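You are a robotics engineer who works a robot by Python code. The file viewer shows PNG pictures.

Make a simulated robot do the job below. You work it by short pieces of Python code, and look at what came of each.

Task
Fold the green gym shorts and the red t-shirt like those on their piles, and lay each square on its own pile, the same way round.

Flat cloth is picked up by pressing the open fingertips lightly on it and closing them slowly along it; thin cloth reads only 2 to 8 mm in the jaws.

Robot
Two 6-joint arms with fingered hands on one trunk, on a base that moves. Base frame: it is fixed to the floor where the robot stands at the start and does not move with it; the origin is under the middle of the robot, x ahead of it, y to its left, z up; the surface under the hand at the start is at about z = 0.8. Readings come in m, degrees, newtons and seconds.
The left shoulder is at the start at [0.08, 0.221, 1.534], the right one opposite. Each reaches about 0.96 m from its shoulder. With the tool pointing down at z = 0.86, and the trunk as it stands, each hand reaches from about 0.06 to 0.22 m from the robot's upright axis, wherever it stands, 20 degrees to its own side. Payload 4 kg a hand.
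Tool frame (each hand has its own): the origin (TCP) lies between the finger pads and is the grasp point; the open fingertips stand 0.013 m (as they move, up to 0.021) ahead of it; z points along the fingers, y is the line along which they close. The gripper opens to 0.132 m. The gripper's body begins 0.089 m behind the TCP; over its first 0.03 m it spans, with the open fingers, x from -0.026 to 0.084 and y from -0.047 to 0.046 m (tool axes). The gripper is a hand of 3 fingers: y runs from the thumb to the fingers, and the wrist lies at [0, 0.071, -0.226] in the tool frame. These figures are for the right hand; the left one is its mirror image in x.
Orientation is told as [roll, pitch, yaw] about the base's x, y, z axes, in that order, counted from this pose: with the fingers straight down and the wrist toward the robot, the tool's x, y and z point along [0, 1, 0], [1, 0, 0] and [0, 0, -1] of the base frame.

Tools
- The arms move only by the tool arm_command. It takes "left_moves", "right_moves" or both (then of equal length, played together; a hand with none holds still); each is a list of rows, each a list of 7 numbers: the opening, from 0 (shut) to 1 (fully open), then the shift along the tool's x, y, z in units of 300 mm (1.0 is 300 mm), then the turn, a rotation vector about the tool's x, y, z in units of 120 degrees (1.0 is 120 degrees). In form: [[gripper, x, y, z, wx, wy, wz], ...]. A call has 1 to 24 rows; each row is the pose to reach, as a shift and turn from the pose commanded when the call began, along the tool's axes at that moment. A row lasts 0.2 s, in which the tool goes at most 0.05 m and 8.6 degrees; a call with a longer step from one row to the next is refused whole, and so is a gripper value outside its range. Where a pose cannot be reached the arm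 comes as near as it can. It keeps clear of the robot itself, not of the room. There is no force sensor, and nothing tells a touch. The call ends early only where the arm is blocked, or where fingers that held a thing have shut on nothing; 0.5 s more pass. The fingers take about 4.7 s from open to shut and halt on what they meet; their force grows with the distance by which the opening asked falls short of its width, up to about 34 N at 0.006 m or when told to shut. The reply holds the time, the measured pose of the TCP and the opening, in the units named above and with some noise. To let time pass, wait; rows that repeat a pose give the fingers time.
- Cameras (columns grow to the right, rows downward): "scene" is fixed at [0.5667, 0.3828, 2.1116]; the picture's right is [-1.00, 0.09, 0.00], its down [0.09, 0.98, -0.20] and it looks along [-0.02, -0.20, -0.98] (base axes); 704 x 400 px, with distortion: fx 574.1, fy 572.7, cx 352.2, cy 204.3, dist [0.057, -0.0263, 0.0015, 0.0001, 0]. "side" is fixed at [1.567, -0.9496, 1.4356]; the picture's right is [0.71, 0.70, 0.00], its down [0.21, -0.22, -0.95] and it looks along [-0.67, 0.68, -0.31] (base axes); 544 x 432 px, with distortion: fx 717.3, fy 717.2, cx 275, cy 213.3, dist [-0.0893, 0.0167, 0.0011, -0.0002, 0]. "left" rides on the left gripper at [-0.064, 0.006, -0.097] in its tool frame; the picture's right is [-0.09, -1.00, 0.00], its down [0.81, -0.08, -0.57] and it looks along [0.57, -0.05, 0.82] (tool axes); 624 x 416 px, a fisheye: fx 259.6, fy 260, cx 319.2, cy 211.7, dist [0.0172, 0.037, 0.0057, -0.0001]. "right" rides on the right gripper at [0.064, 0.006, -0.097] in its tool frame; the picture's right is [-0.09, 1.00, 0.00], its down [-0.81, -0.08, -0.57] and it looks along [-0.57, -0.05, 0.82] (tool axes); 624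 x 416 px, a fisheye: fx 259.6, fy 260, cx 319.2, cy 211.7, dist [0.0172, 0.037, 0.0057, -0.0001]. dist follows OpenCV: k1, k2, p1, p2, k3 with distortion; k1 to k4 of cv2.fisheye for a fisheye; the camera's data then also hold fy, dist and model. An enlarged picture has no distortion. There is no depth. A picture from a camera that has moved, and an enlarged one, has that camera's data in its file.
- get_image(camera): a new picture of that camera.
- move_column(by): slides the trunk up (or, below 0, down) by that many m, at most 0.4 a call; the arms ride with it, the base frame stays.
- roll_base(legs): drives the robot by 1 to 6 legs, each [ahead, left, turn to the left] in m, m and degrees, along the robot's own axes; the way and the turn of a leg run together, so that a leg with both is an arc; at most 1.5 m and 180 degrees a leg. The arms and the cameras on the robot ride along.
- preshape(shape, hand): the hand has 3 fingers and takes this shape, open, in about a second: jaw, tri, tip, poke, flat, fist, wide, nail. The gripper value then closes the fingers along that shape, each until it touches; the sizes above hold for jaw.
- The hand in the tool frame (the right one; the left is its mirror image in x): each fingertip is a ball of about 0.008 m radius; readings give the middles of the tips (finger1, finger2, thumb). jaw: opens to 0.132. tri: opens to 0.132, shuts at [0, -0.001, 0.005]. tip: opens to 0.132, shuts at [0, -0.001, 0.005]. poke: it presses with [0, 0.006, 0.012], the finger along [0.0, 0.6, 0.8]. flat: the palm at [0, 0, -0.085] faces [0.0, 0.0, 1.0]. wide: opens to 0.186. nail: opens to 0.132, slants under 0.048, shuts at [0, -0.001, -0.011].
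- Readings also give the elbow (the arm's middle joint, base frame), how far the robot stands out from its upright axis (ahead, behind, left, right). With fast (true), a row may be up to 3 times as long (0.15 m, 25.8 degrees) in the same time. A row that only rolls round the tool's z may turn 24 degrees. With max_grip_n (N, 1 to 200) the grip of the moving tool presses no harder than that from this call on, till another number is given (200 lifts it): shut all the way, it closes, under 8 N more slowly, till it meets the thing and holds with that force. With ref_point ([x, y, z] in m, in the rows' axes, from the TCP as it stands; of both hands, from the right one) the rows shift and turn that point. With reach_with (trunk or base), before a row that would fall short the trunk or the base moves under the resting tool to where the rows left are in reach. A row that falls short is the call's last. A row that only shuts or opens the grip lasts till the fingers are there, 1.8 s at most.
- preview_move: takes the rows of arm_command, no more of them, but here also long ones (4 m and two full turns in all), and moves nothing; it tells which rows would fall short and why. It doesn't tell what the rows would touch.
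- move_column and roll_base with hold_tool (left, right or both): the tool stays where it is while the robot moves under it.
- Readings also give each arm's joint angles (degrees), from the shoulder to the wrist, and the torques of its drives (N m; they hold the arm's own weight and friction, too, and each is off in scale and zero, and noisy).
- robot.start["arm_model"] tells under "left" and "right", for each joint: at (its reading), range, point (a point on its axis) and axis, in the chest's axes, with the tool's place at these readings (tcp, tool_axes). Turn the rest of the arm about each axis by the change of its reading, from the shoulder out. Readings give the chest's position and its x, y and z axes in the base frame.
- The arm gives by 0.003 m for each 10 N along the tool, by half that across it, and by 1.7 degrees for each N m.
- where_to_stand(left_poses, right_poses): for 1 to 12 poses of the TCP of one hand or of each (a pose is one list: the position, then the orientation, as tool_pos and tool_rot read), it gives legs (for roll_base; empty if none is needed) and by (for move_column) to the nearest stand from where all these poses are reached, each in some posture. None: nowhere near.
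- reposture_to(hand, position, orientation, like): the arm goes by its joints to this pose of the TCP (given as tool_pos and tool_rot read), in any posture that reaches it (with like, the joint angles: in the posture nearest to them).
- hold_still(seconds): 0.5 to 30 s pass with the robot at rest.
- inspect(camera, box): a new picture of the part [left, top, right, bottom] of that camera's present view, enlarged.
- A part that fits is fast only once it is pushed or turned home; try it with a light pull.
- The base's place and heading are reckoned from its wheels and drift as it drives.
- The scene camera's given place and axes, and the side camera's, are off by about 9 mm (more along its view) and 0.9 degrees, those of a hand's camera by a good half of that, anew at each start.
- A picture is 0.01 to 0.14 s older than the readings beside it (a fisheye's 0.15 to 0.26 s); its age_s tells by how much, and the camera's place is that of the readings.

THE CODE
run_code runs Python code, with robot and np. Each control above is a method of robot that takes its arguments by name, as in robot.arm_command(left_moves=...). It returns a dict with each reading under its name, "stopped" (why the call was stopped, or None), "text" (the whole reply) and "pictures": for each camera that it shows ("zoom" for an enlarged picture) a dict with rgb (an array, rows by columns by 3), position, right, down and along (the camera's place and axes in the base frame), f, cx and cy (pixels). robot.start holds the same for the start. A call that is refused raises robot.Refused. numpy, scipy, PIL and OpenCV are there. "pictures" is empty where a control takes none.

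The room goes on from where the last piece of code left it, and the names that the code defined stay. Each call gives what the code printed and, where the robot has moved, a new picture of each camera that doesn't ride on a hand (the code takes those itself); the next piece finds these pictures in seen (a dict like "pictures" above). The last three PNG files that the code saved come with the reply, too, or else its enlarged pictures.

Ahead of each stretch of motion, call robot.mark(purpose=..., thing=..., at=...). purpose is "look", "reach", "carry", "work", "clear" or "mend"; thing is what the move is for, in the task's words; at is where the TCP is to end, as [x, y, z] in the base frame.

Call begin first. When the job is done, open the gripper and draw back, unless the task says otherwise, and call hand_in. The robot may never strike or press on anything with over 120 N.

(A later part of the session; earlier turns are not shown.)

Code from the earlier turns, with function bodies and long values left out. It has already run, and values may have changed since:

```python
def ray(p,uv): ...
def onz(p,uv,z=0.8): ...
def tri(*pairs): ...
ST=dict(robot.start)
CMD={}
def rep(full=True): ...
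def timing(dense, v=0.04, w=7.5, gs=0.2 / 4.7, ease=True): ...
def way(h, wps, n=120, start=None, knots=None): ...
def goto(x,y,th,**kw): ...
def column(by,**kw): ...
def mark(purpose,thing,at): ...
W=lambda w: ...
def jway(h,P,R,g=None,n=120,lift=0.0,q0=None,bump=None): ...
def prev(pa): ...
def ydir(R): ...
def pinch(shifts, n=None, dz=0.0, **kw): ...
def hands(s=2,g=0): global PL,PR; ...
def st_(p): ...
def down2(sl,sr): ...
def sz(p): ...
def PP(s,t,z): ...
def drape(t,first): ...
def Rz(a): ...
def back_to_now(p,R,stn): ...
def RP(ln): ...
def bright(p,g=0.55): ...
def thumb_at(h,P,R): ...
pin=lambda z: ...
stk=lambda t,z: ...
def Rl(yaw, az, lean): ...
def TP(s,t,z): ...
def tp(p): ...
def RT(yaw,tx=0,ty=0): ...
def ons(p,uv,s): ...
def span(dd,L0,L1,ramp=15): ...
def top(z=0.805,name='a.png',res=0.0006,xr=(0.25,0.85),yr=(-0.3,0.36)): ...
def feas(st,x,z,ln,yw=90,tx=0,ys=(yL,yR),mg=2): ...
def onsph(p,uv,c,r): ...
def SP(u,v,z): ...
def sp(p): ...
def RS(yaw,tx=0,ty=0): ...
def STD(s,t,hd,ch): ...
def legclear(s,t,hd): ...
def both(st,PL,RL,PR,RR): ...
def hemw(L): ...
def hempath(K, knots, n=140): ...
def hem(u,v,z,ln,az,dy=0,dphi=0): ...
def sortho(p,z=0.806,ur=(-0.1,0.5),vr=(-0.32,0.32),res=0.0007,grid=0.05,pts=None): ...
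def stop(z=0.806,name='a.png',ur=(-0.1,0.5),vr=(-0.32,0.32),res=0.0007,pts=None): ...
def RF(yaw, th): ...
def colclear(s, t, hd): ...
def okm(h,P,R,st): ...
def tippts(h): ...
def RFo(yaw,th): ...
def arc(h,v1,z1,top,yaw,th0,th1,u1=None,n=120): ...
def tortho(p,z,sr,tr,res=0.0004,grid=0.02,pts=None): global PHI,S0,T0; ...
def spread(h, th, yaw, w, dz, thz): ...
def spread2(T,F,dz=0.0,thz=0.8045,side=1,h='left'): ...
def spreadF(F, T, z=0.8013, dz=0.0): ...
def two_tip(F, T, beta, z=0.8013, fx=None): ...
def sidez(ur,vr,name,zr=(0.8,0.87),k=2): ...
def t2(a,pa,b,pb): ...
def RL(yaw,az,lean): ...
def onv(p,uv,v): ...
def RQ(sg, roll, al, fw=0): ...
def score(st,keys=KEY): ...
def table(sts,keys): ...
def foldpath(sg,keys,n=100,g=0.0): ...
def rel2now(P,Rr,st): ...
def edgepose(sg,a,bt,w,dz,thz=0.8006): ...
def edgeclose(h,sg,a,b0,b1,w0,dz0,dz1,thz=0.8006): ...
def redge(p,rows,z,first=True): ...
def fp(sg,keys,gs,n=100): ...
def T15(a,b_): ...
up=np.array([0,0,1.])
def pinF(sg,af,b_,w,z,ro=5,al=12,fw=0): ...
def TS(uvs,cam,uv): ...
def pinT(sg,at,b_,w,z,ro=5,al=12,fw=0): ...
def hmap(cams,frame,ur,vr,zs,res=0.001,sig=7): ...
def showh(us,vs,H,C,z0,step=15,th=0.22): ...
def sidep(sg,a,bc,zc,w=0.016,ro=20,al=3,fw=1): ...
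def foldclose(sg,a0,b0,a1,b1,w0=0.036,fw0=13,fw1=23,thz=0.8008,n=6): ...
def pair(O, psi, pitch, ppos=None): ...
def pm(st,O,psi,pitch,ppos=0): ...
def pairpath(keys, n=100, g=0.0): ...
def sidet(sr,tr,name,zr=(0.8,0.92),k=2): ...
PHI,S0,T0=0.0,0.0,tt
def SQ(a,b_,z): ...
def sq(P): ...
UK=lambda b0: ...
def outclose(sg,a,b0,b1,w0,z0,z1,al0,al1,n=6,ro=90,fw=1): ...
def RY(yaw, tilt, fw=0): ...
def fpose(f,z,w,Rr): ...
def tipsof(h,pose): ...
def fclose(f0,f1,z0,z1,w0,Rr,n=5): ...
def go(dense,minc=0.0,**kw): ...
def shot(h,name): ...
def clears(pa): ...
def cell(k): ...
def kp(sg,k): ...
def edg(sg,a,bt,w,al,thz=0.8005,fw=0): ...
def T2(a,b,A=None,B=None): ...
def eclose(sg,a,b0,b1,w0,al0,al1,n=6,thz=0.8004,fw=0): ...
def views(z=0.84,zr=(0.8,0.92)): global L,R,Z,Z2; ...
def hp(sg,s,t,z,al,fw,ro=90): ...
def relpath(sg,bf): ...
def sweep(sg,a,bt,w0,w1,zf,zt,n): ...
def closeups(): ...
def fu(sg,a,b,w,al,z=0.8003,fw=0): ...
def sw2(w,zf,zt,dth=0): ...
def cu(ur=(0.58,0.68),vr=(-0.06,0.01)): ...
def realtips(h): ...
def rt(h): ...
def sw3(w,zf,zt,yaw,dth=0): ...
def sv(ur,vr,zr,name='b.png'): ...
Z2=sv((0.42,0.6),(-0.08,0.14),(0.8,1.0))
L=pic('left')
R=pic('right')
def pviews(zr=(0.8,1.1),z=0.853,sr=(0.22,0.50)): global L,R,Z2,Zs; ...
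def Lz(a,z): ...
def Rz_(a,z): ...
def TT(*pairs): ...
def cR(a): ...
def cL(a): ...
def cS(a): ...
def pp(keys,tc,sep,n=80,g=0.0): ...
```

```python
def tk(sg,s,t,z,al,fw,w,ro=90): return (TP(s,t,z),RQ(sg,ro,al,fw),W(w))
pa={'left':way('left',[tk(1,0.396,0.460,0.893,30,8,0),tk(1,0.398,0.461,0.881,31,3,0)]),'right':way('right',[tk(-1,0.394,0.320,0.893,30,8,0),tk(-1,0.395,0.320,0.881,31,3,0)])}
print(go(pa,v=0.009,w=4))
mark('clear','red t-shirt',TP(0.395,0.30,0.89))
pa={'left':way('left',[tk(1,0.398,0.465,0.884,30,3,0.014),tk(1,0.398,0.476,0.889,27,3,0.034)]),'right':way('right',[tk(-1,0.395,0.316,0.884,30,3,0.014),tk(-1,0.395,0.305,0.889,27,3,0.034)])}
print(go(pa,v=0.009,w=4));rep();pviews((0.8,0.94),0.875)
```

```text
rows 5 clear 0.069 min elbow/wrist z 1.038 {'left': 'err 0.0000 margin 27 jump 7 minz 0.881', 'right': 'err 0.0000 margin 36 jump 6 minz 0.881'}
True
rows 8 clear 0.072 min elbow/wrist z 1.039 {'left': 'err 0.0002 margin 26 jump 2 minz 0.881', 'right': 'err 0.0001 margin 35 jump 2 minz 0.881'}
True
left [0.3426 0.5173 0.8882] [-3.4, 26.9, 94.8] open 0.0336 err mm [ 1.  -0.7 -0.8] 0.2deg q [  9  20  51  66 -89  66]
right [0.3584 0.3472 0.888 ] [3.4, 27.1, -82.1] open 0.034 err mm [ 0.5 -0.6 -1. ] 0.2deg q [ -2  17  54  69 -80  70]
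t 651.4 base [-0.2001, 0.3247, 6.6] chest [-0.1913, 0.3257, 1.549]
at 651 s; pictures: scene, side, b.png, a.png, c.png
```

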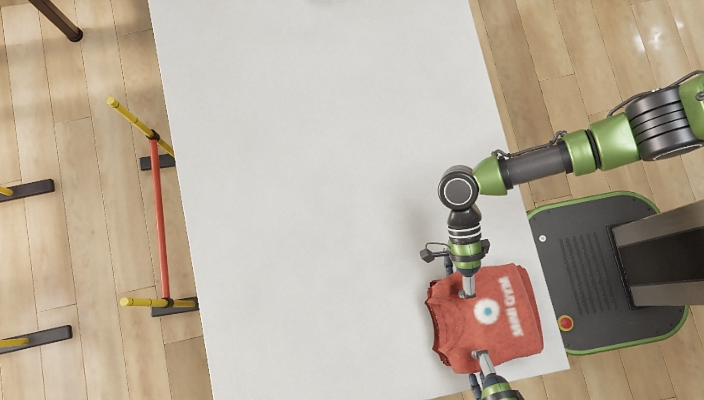

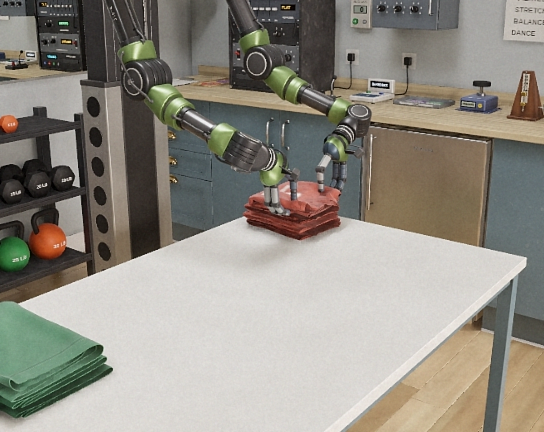

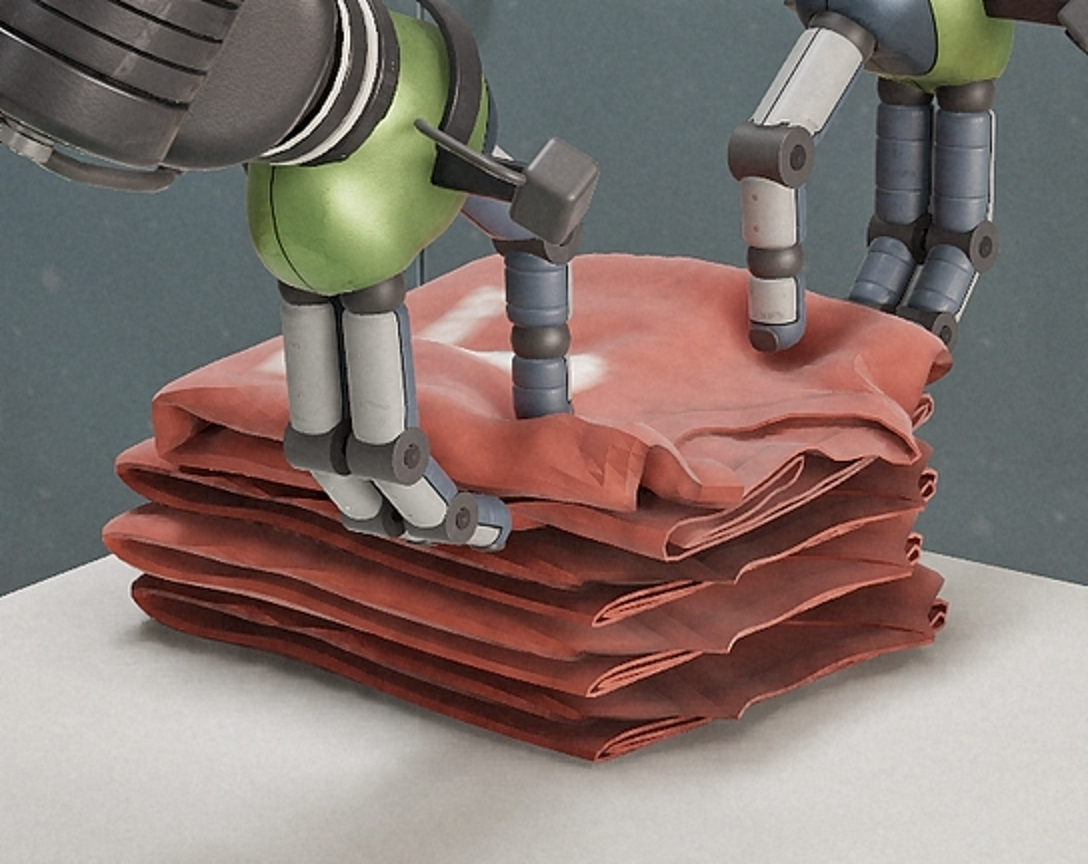

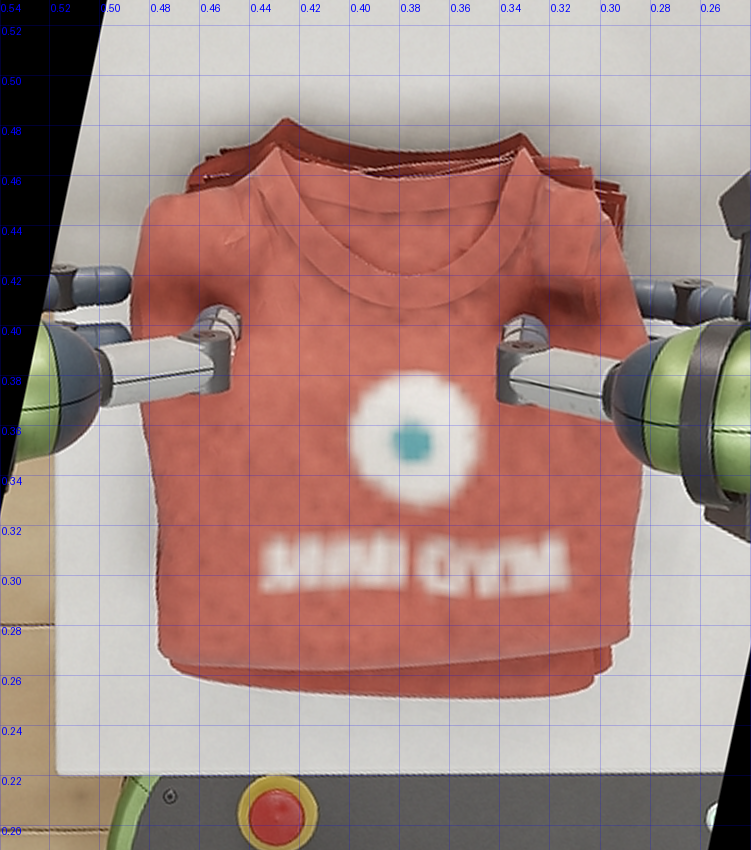

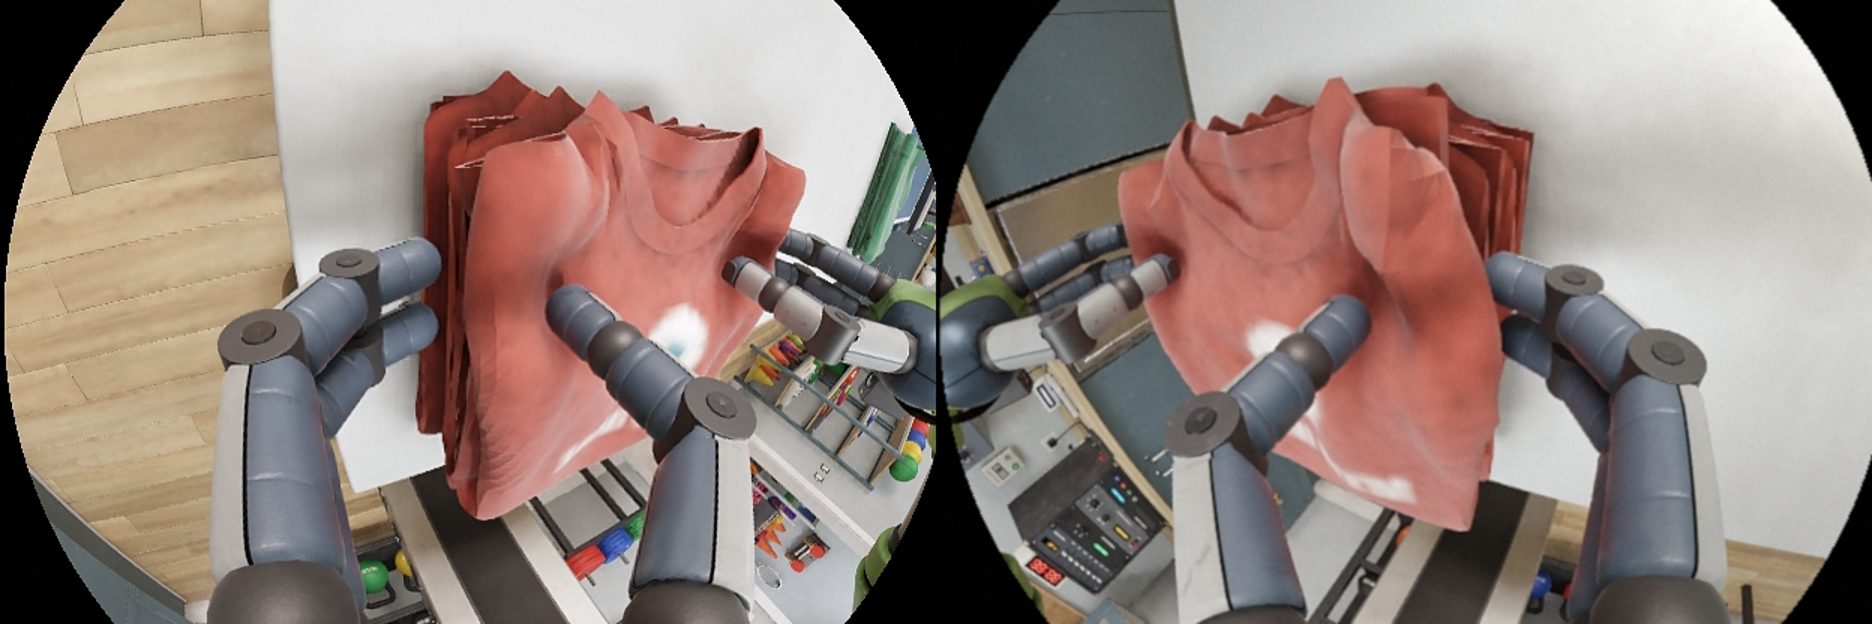

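```python
pa={'left':way('left',[tk(1,0.398,0.483,0.897,27,3,0.044),tk(1,0.396,0.489,0.935,20,3,0.046)]),'right':way('right',[tk(-1,0.395,0.295,0.897,27,3,0.044),tk(-1,0.394,0.284,0.935,20,3,0.046)])}
print(go(pa,v=0.014,w=4));rep();pviews((0.8,0.92),0.882)
```

```text
rows 7 clear 0.105 min elbow/wrist z 1.058 {'left': 'err 0.0001 margin 23 jump 6 minz 0.890', 'right': 'err 0.0001 margin 31 jump 5 minz 0.890'}
True
left [0.3385 0.5296 0.9347] [-3.3, 20.1, 95.3] open 0.0454 err mm [ 0.4 -1.1 -0.3] 0.2deg q [  8  14  70  60 -93  78]
right [0.3601 0.326  0.9346] [3.4, 20.1, -82.3] open 0.0448 err mm [ 0.8 -0.8 -0.4] 0.2deg q [ -2  13  72  60 -84  83]
t 653.3 base [-0.2001, 0.3247, 6.6] chest [-0.1917, 0.3255, 1.549]
at 653 s; pictures: scene, side, b.png, a.png, c.png
```

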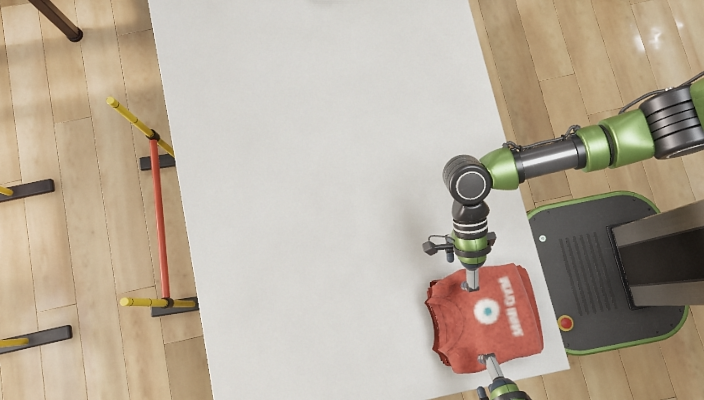

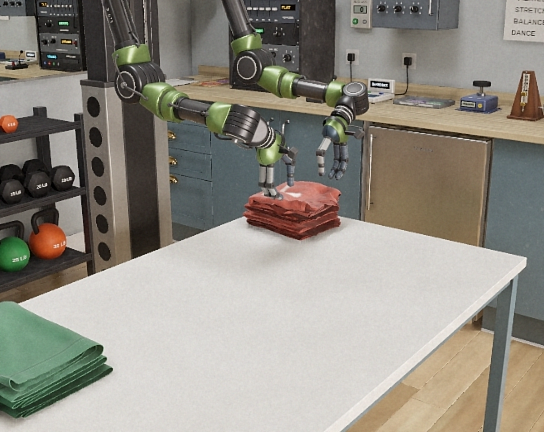

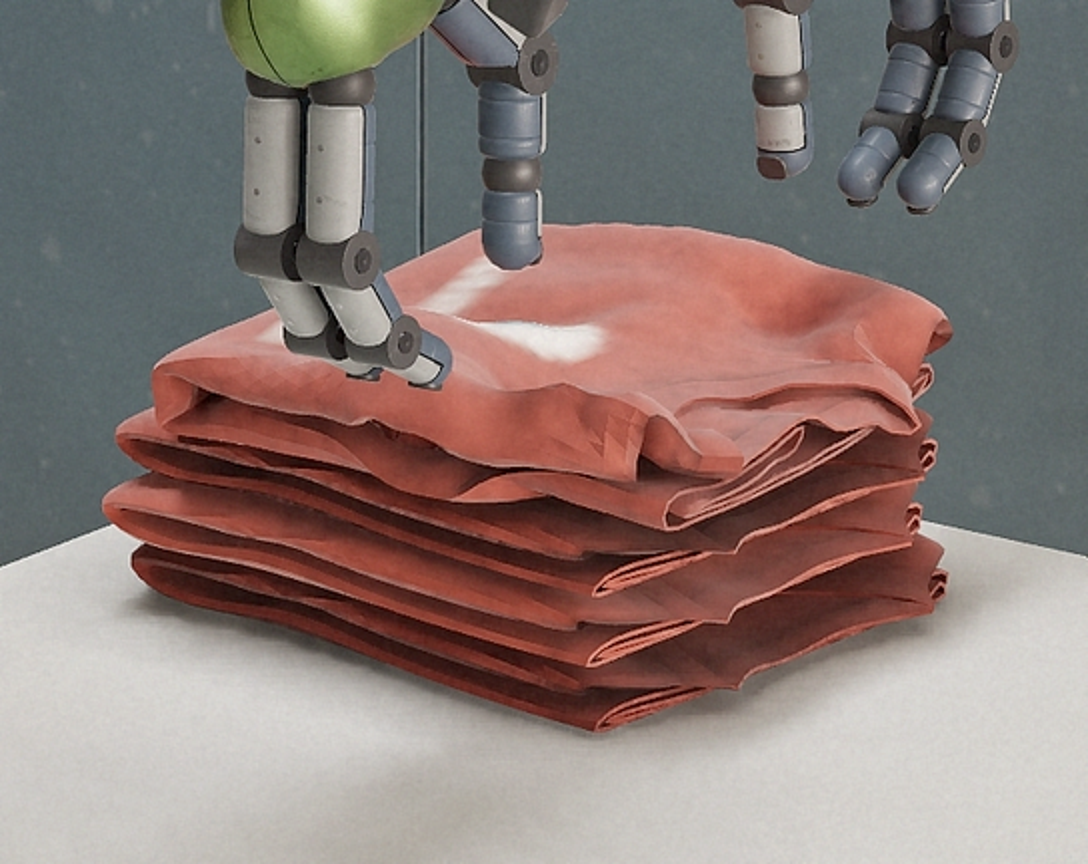

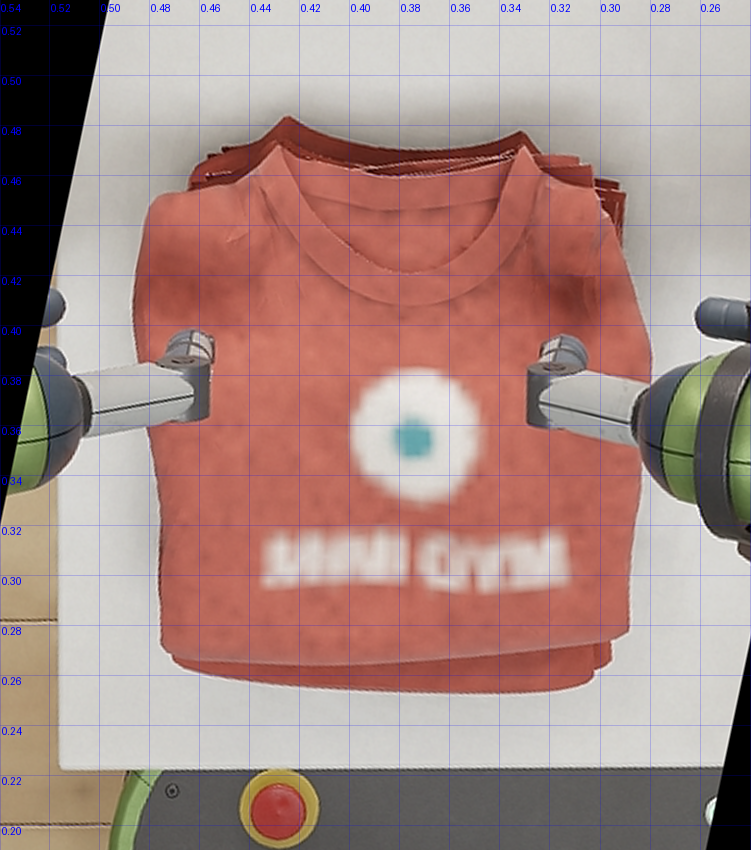

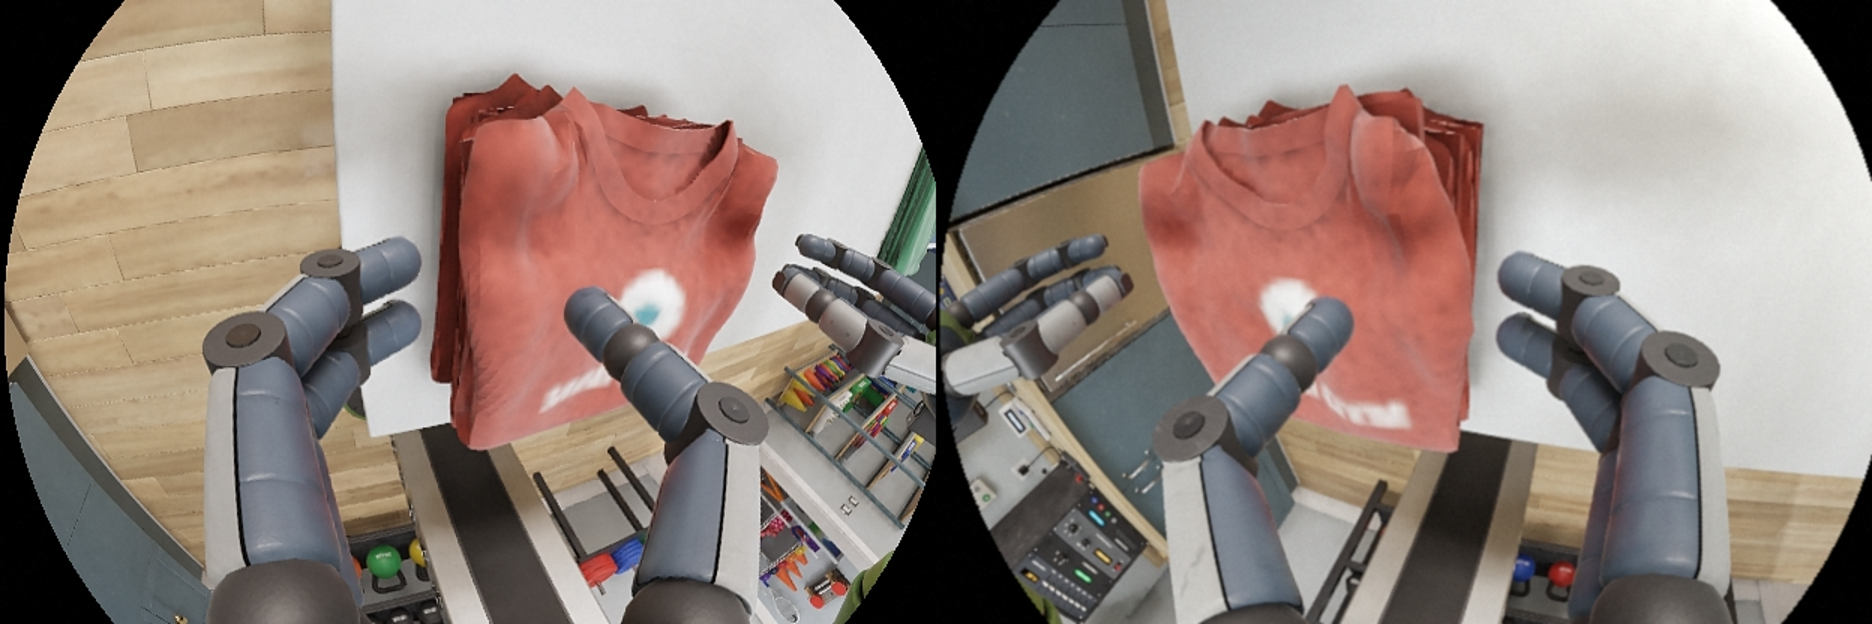

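```python
print('logo',TT(cL((647,314)),cR((1291,319))),'tipA',TT(cL((730,120)),cR((1343,85))),'tipB',TT(cL((573,86)),cR((1207,120))))
print('neck',TT(cL((655,201)),cR((1275,204))),'shB',TT(cL((478,126)),cR((1143,165))),'shA',TT(cL((777,162)),cR((1420,140))))
print('text B end',TT(cL((543,410)),cS((487,262))) )
def ont(p,uv,t):
    o,d=ray(p,np.array(uv)/2);a=tp(o);b_=tp(o+d);k=(t-a[1])/(b_[1]-a[1]);return (a+k*(b_-a)).round(3)
print('B crest',[ont(Z2,a,0.468) for a in [(490,228),(620,224),(720,232),(820,265),(930,300)]])
print('A crest',[ont(Z2,a,0.315) for a in [(165,362),(300,365),(450,395),(560,384),(640,395)]])
print('A top edge',[ont(Z2,a,0.287) for a in [(200,395),(350,425),(500,468),(630,480)]])
print('A lower edge',[ont(Z2,a,0.30) for a in [(180,435),(350,470),(450,500),(540,493),(668,528)]])
print('pile top A edge',[ont(Z2,a,0.30) for a in [(115,440),(300,470),(580,555),(597,595)]])
print('fold mid',[Lz((560,428),z) for z in (0.875,0.89)],[Rz_((1370,440),z) for z in (0.875,0.89)])
```

```text
logo (array([0.357, 0.374, 0.895]), [0.002, 0.002]) tipA (array([0.468, 0.331, 0.882]), [0.0001, 0.0001]) tipB (array([0.466, 0.43 , 0.868]), [0.0007, 0.0007])
neck (array([0.417, 0.378, 0.882]), [0.0003, 0.0003]) shB (array([0.447, 0.48 , 0.884]), [0.0014, 0.0014]) shA (array([0.449, 0.294, 0.899]), [0.0036, 0.0036])
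text B end (array([0.3  , 0.433, 0.893]), [0.0036, 0.0036])
B crest [array([0.277, 0.468, 0.89 ]), array([0.329, 0.468, 0.9  ]), array([0.37 , 0.468, 0.902]), array([0.408, 0.468, 0.9  ]), array([0.451, 0.468, 0.896])]
A crest [array([0.264, 0.315, 0.877]), array([0.318, 0.315, 0.886]), array([0.376, 0.315, 0.887]), array([0.417, 0.315, 0.899]), array([0.447, 0.315, 0.9  ])]
A top edge [array([0.3  , 0.287, 0.88 ]), array([0.359, 0.287, 0.881]), array([0.415, 0.287, 0.879]), array([0.463, 0.287, 0.884])]
A lower edge [array([0.283, 0.3  , 0.861]), array([0.348, 0.3  , 0.861]), array([0.387, 0.3  , 0.86 ]), array([0.42 , 0.3  , 0.869]), array([0.467, 0.3  , 0.868])]
pile top A edge [array([0.256, 0.3  , 0.853]), array([0.329, 0.3  , 0.857]), array([0.436, 0.3  , 0.851]), array([0.442, 0.3  , 0.84 ])]
fold mid [array([0.247, 0.396, 0.875]), array([0.267, 0.41 , 0.89 ])] [array([0.249, 0.353, 0.875]), array([0.27 , 0.342, 0.89 ])]
at 653 s; pictures: none, as the robot has not moved
```

```python
def pat(sg,s,tf,z,w=0.03,al=1): return pinF(sg,s,tf-T0,w,z,90,al,0)
A1=pat(1,0.283,0.452,0.870);B1=pat(-1,0.355,0.335,0.875)
mark('work','red t-shirt',A1[0])
pa={'left':way('left',[(A1[0]+up*0.042,A1[1],A1[2]),A1],knots=[0,2,3]),'right':way('right',[(B1[0]+up*0.04,B1[1],B1[2]),B1],knots=[0,2,3])}
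t=timing(pa,v=0.018);print(np.array(clears(t)))
print(go(pa,v=0.018));rep();print(rt('left'),rt('right'));pviews((0.8,0.92),0.882)
```

```text
[ 0.127  0.11   0.093  0.078  0.064  0.049  0.028  0.006 -0.006 -0.006
 -0.006 -0.006]
rows 12 clear -0.006 min elbow/wrist z 1.108 {'left': 'err 0.0001 margin 23 jump 4 minz 0.884', 'right': 'err 0.0001 margin 32 jump 4 minz 0.889'}
NOT PLAYED: clearance
False
left [0.3385 0.5296 0.9347] [-3.3, 20.1, 95.3] open 0.0454 err mm [ 0.4 -1.1 -0.3] 0.2deg q [  8  14  70  60 -93  78]
right [0.3601 0.326  0.9346] [3.4, 20.1, -82.3] open 0.0448 err mm [ 0.8 -0.8 -0.4] 0.2deg q [ -2  13  72  60 -84  83]
t 653.3 base [-0.2001, 0.3247, 6.6] chest [-0.1917, 0.3255, 1.549]
[0.9198 0.9189 0.9416] [0.9207 0.9182 0.9426]
at 653 s; pictures: b.png, a.png, c.png
```

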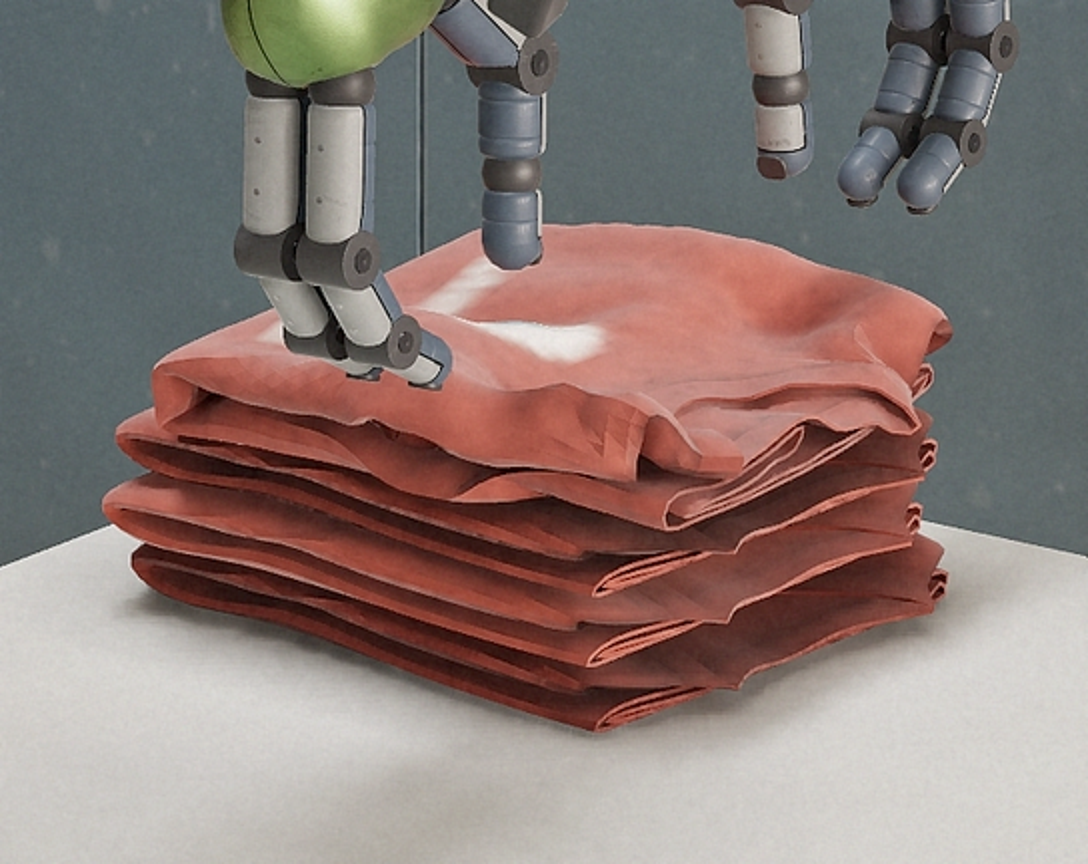

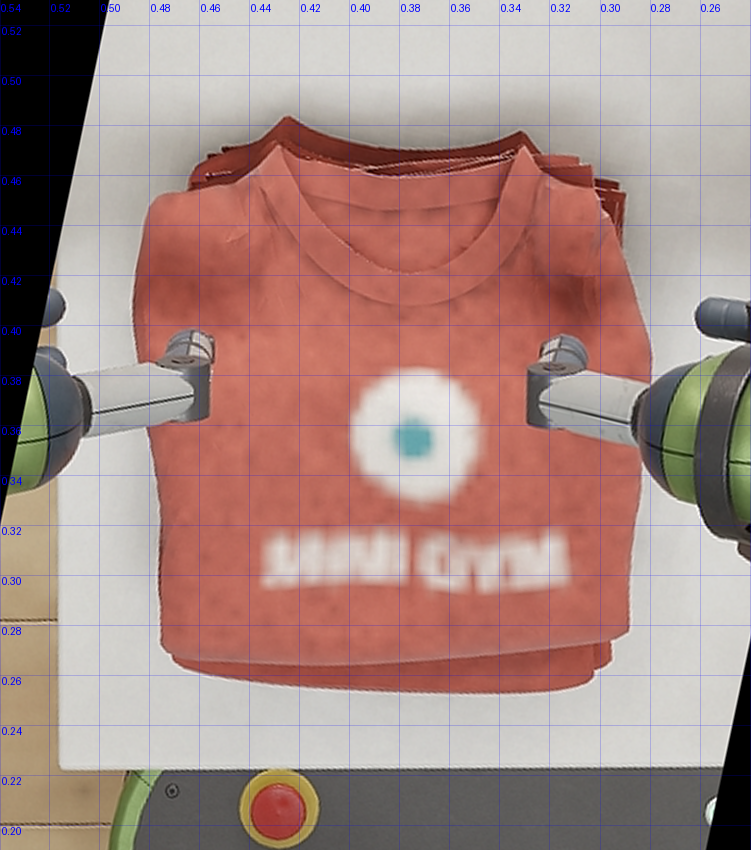

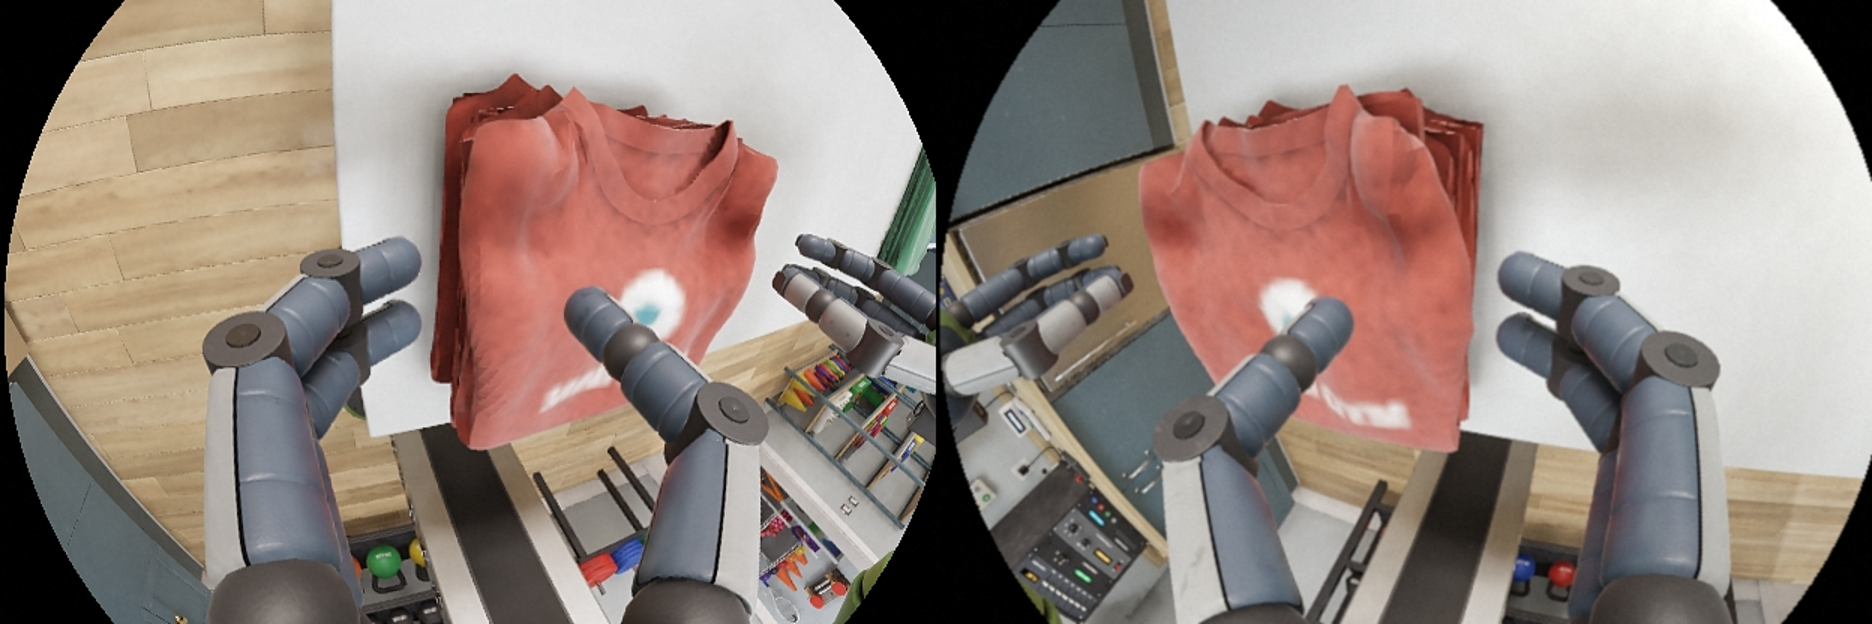

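```python
B1=pat(-1,0.352,0.345,0.876);B2=pat(-1,0.288,0.325,0.871,0.04)
mark('work','red t-shirt',B1[0])
pa={'right':way('right',[(B1[0]+up*0.04,B1[1],B1[2]),B1],knots=[0,2,3])}
t=timing(pa,v=0.016);print(np.array(clears(t)))
ok=go(pa,v=0.016);print(ok);rep();print(rt('right'));pviews((0.8,0.92),0.882)
```

```text
[0.128 0.115 0.103 0.091 0.079 0.068 0.059 0.054 0.056 0.054 0.052]
rows 11 clear 0.052 min elbow/wrist z 1.114 {'right': 'err 0.0001 margin 32 jump 6 minz 0.890'}
True
left [0.3386 0.5304 0.9348] [-3.3, 20.2, 95.3] open 0.0454 err mm [ 0.5 -0.3 -0.2] 0.3deg q [  8  14  70  60 -93  78]
right [0.3083 0.4052 0.8906] [-0.1, 0.9, -83.4] open 0.0292 err mm [ 0.2 -0.2  0.7] 0.2deg q [-22  14  70  40 -71 102]
t 655.9 base [-0.2001, 0.3247, 6.6] chest [-0.1919, 0.3262, 1.5491]
[0.8844 0.8842 0.8875]
at 657 s; pictures: scene, side, b.png, a.png, c.png
```

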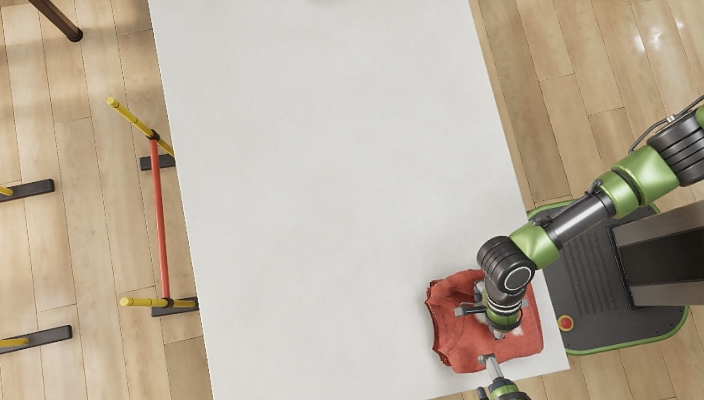

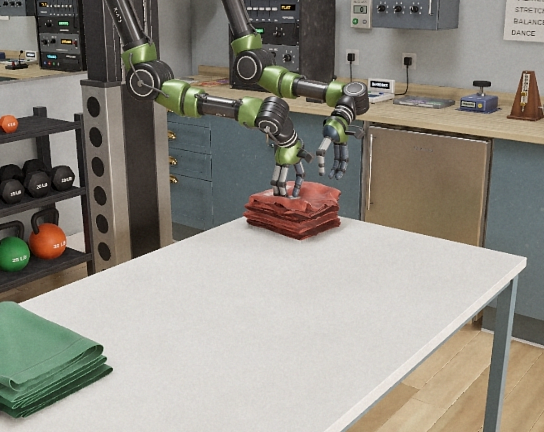

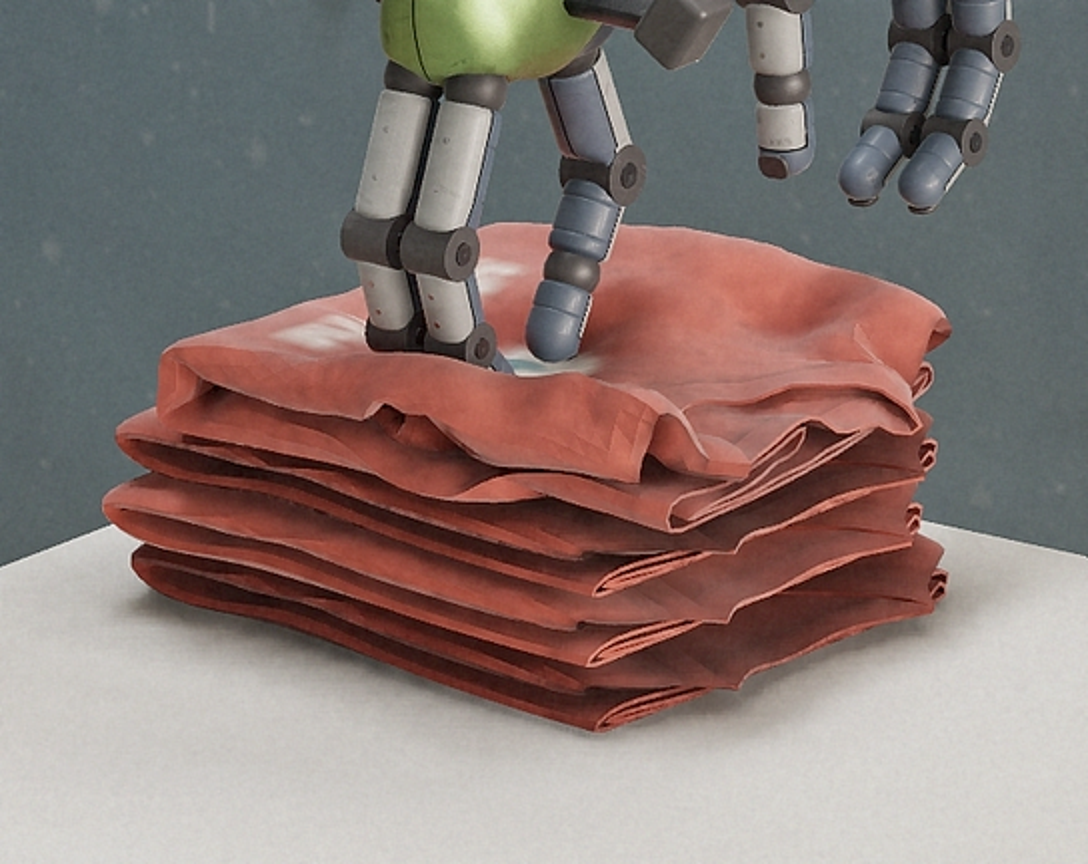

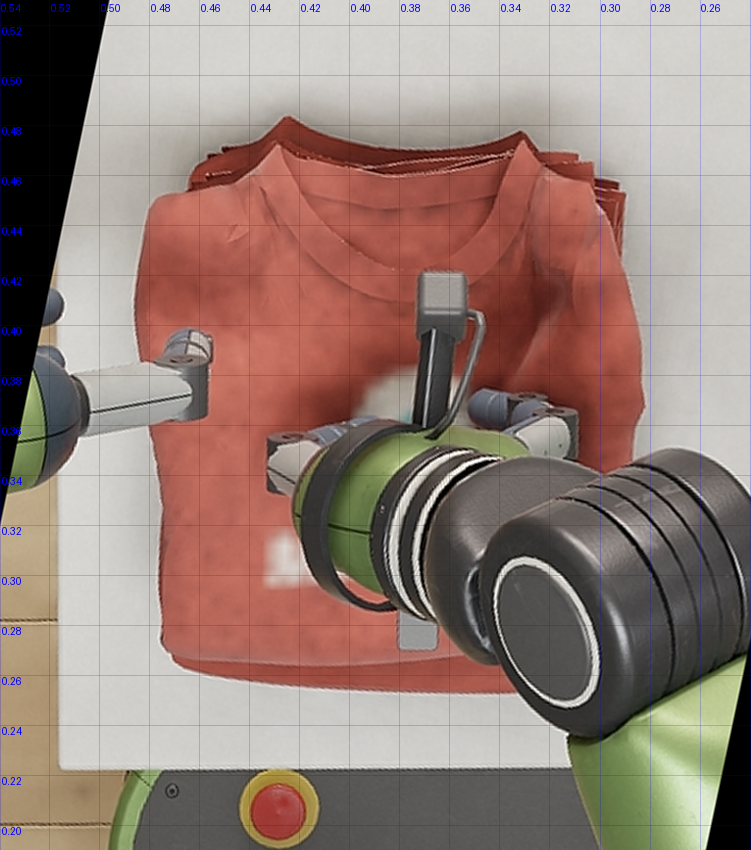

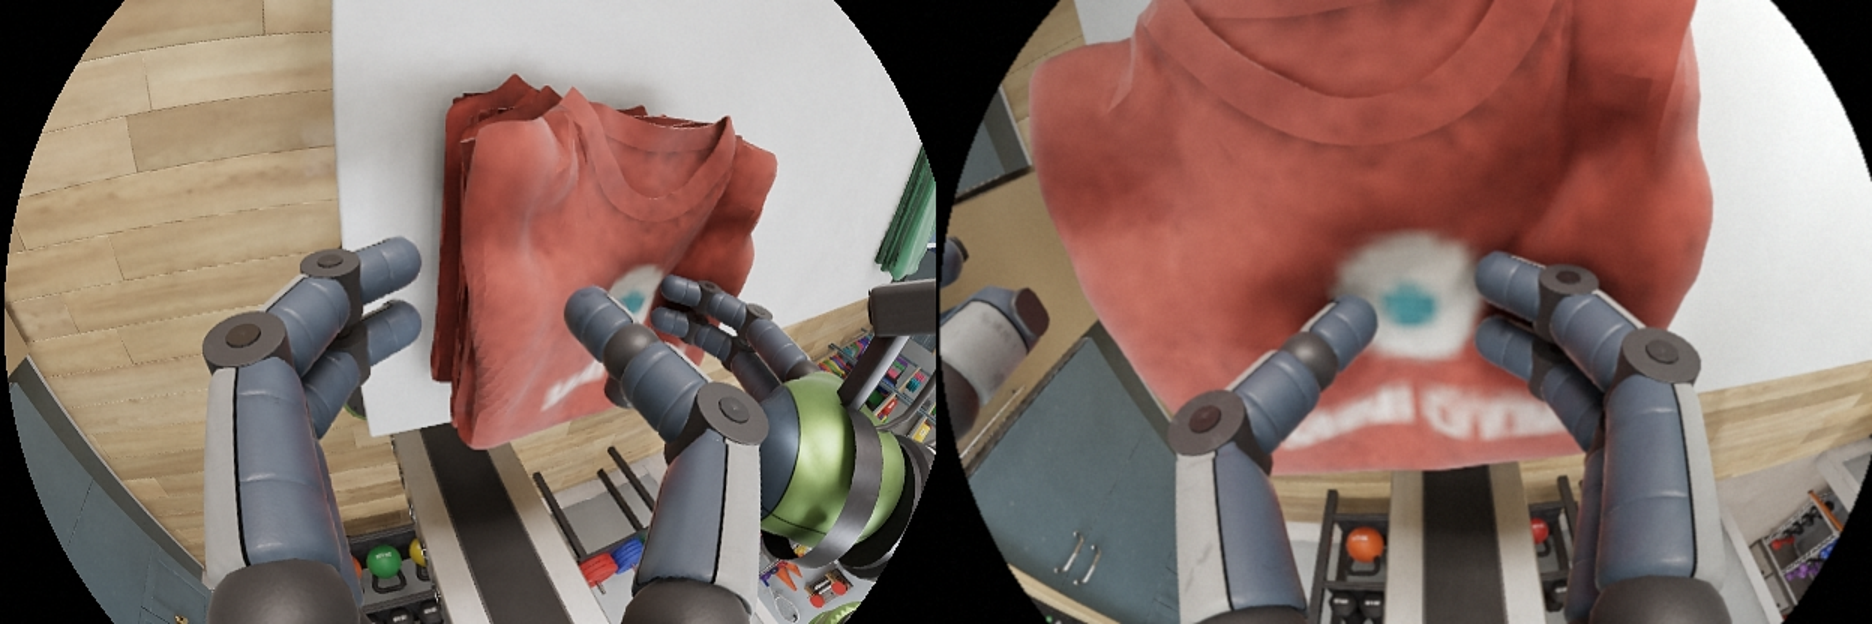

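```python
B2=pat(-1,0.286,0.322,0.8715,0.034);A1=pat(1,0.282,0.456,0.8715,0.034)
def sqz(sg,s,tf,zc=0.881,w=0.046,al=24): return pinF(sg,s,tf-T0,w,zc-0.008,90,al,0)
SR0=sqz(-1,0.383,0.266,0.882);SL0=sqz(1,0.405,0.501,0.884)
pa={'right':way('right',[(B1[0]+up*0.026,None,None),(B2[0]+up*0.028,B2[1],B2[2]),B2,B2],knots=[0,1,2.6,3.8,4])}
ok=go(pa,v=0.016);print(ok,rt('right'))
pa={'right':way('right',[(B2[0]+up*0.03,None,None),(TP(0.33,0.29,0.93),RQ(-1,90,14,0),W(0.042)),(SR0[0]+up*0.02,SR0[1],SR0[2]),SR0,SR0],knots=[0,1,2.6,4.4,5.6,5.8]),
    'left':way('left',[(TP(0.38,0.488,0.934),None,None),(TP(0.32,0.465,0.927),RQ(1,90,10,1),W(0.038)),(A1[0]+up*0.03,A1[1],A1[2]),A1,A1],knots=[0,1,2.6,4.4,5.6,5.8])}
t=timing(pa,v=0.016);print(np.array(clears(t)))
if ok: print(go(pa,v=0.016))
rep();print(rt('left'));pviews((0.8,0.92),0.882)
```

```text
rows 10 clear 0.056 min elbow/wrist z 1.110 {'right': 'err 0.0001 margin 39 jump 3 minz 0.885'}
True [0.8815 0.8812 0.8826]
[0.101 0.096 0.091 0.094 0.098 0.102 0.105 0.103 0.099 0.099 0.101 0.101
 0.101 0.101]
rows 14 clear 0.091 min elbow/wrist z 1.077 {'right': 'err 0.0002 margin 31 jump 6 minz 0.893', 'left': 'err 0.0001 margin 22 jump 4 minz 0.885'}
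True
left [0.2324 0.4591 0.8867] [0.1, 0.9, 96.5] open 0.034 err mm [ 1.  -1.2  1.3] 0.1deg q [-10  -2  88  41 -81  95]
right [0.3477 0.3324 0.8993] [0.0, 23.9, -83.8] open 0.044 err mm [ 0.2 -1.2 -0.3] 0.3deg q [ -1  15  61  65 -82  78]
t 663.7 base [-0.2001, 0.3247, 6.6] chest [-0.1928, 0.3249, 1.5491]
[0.8812 0.8813 0.8831]
at 664 s; pictures: scene, side, b.png, a.png, c.png
```

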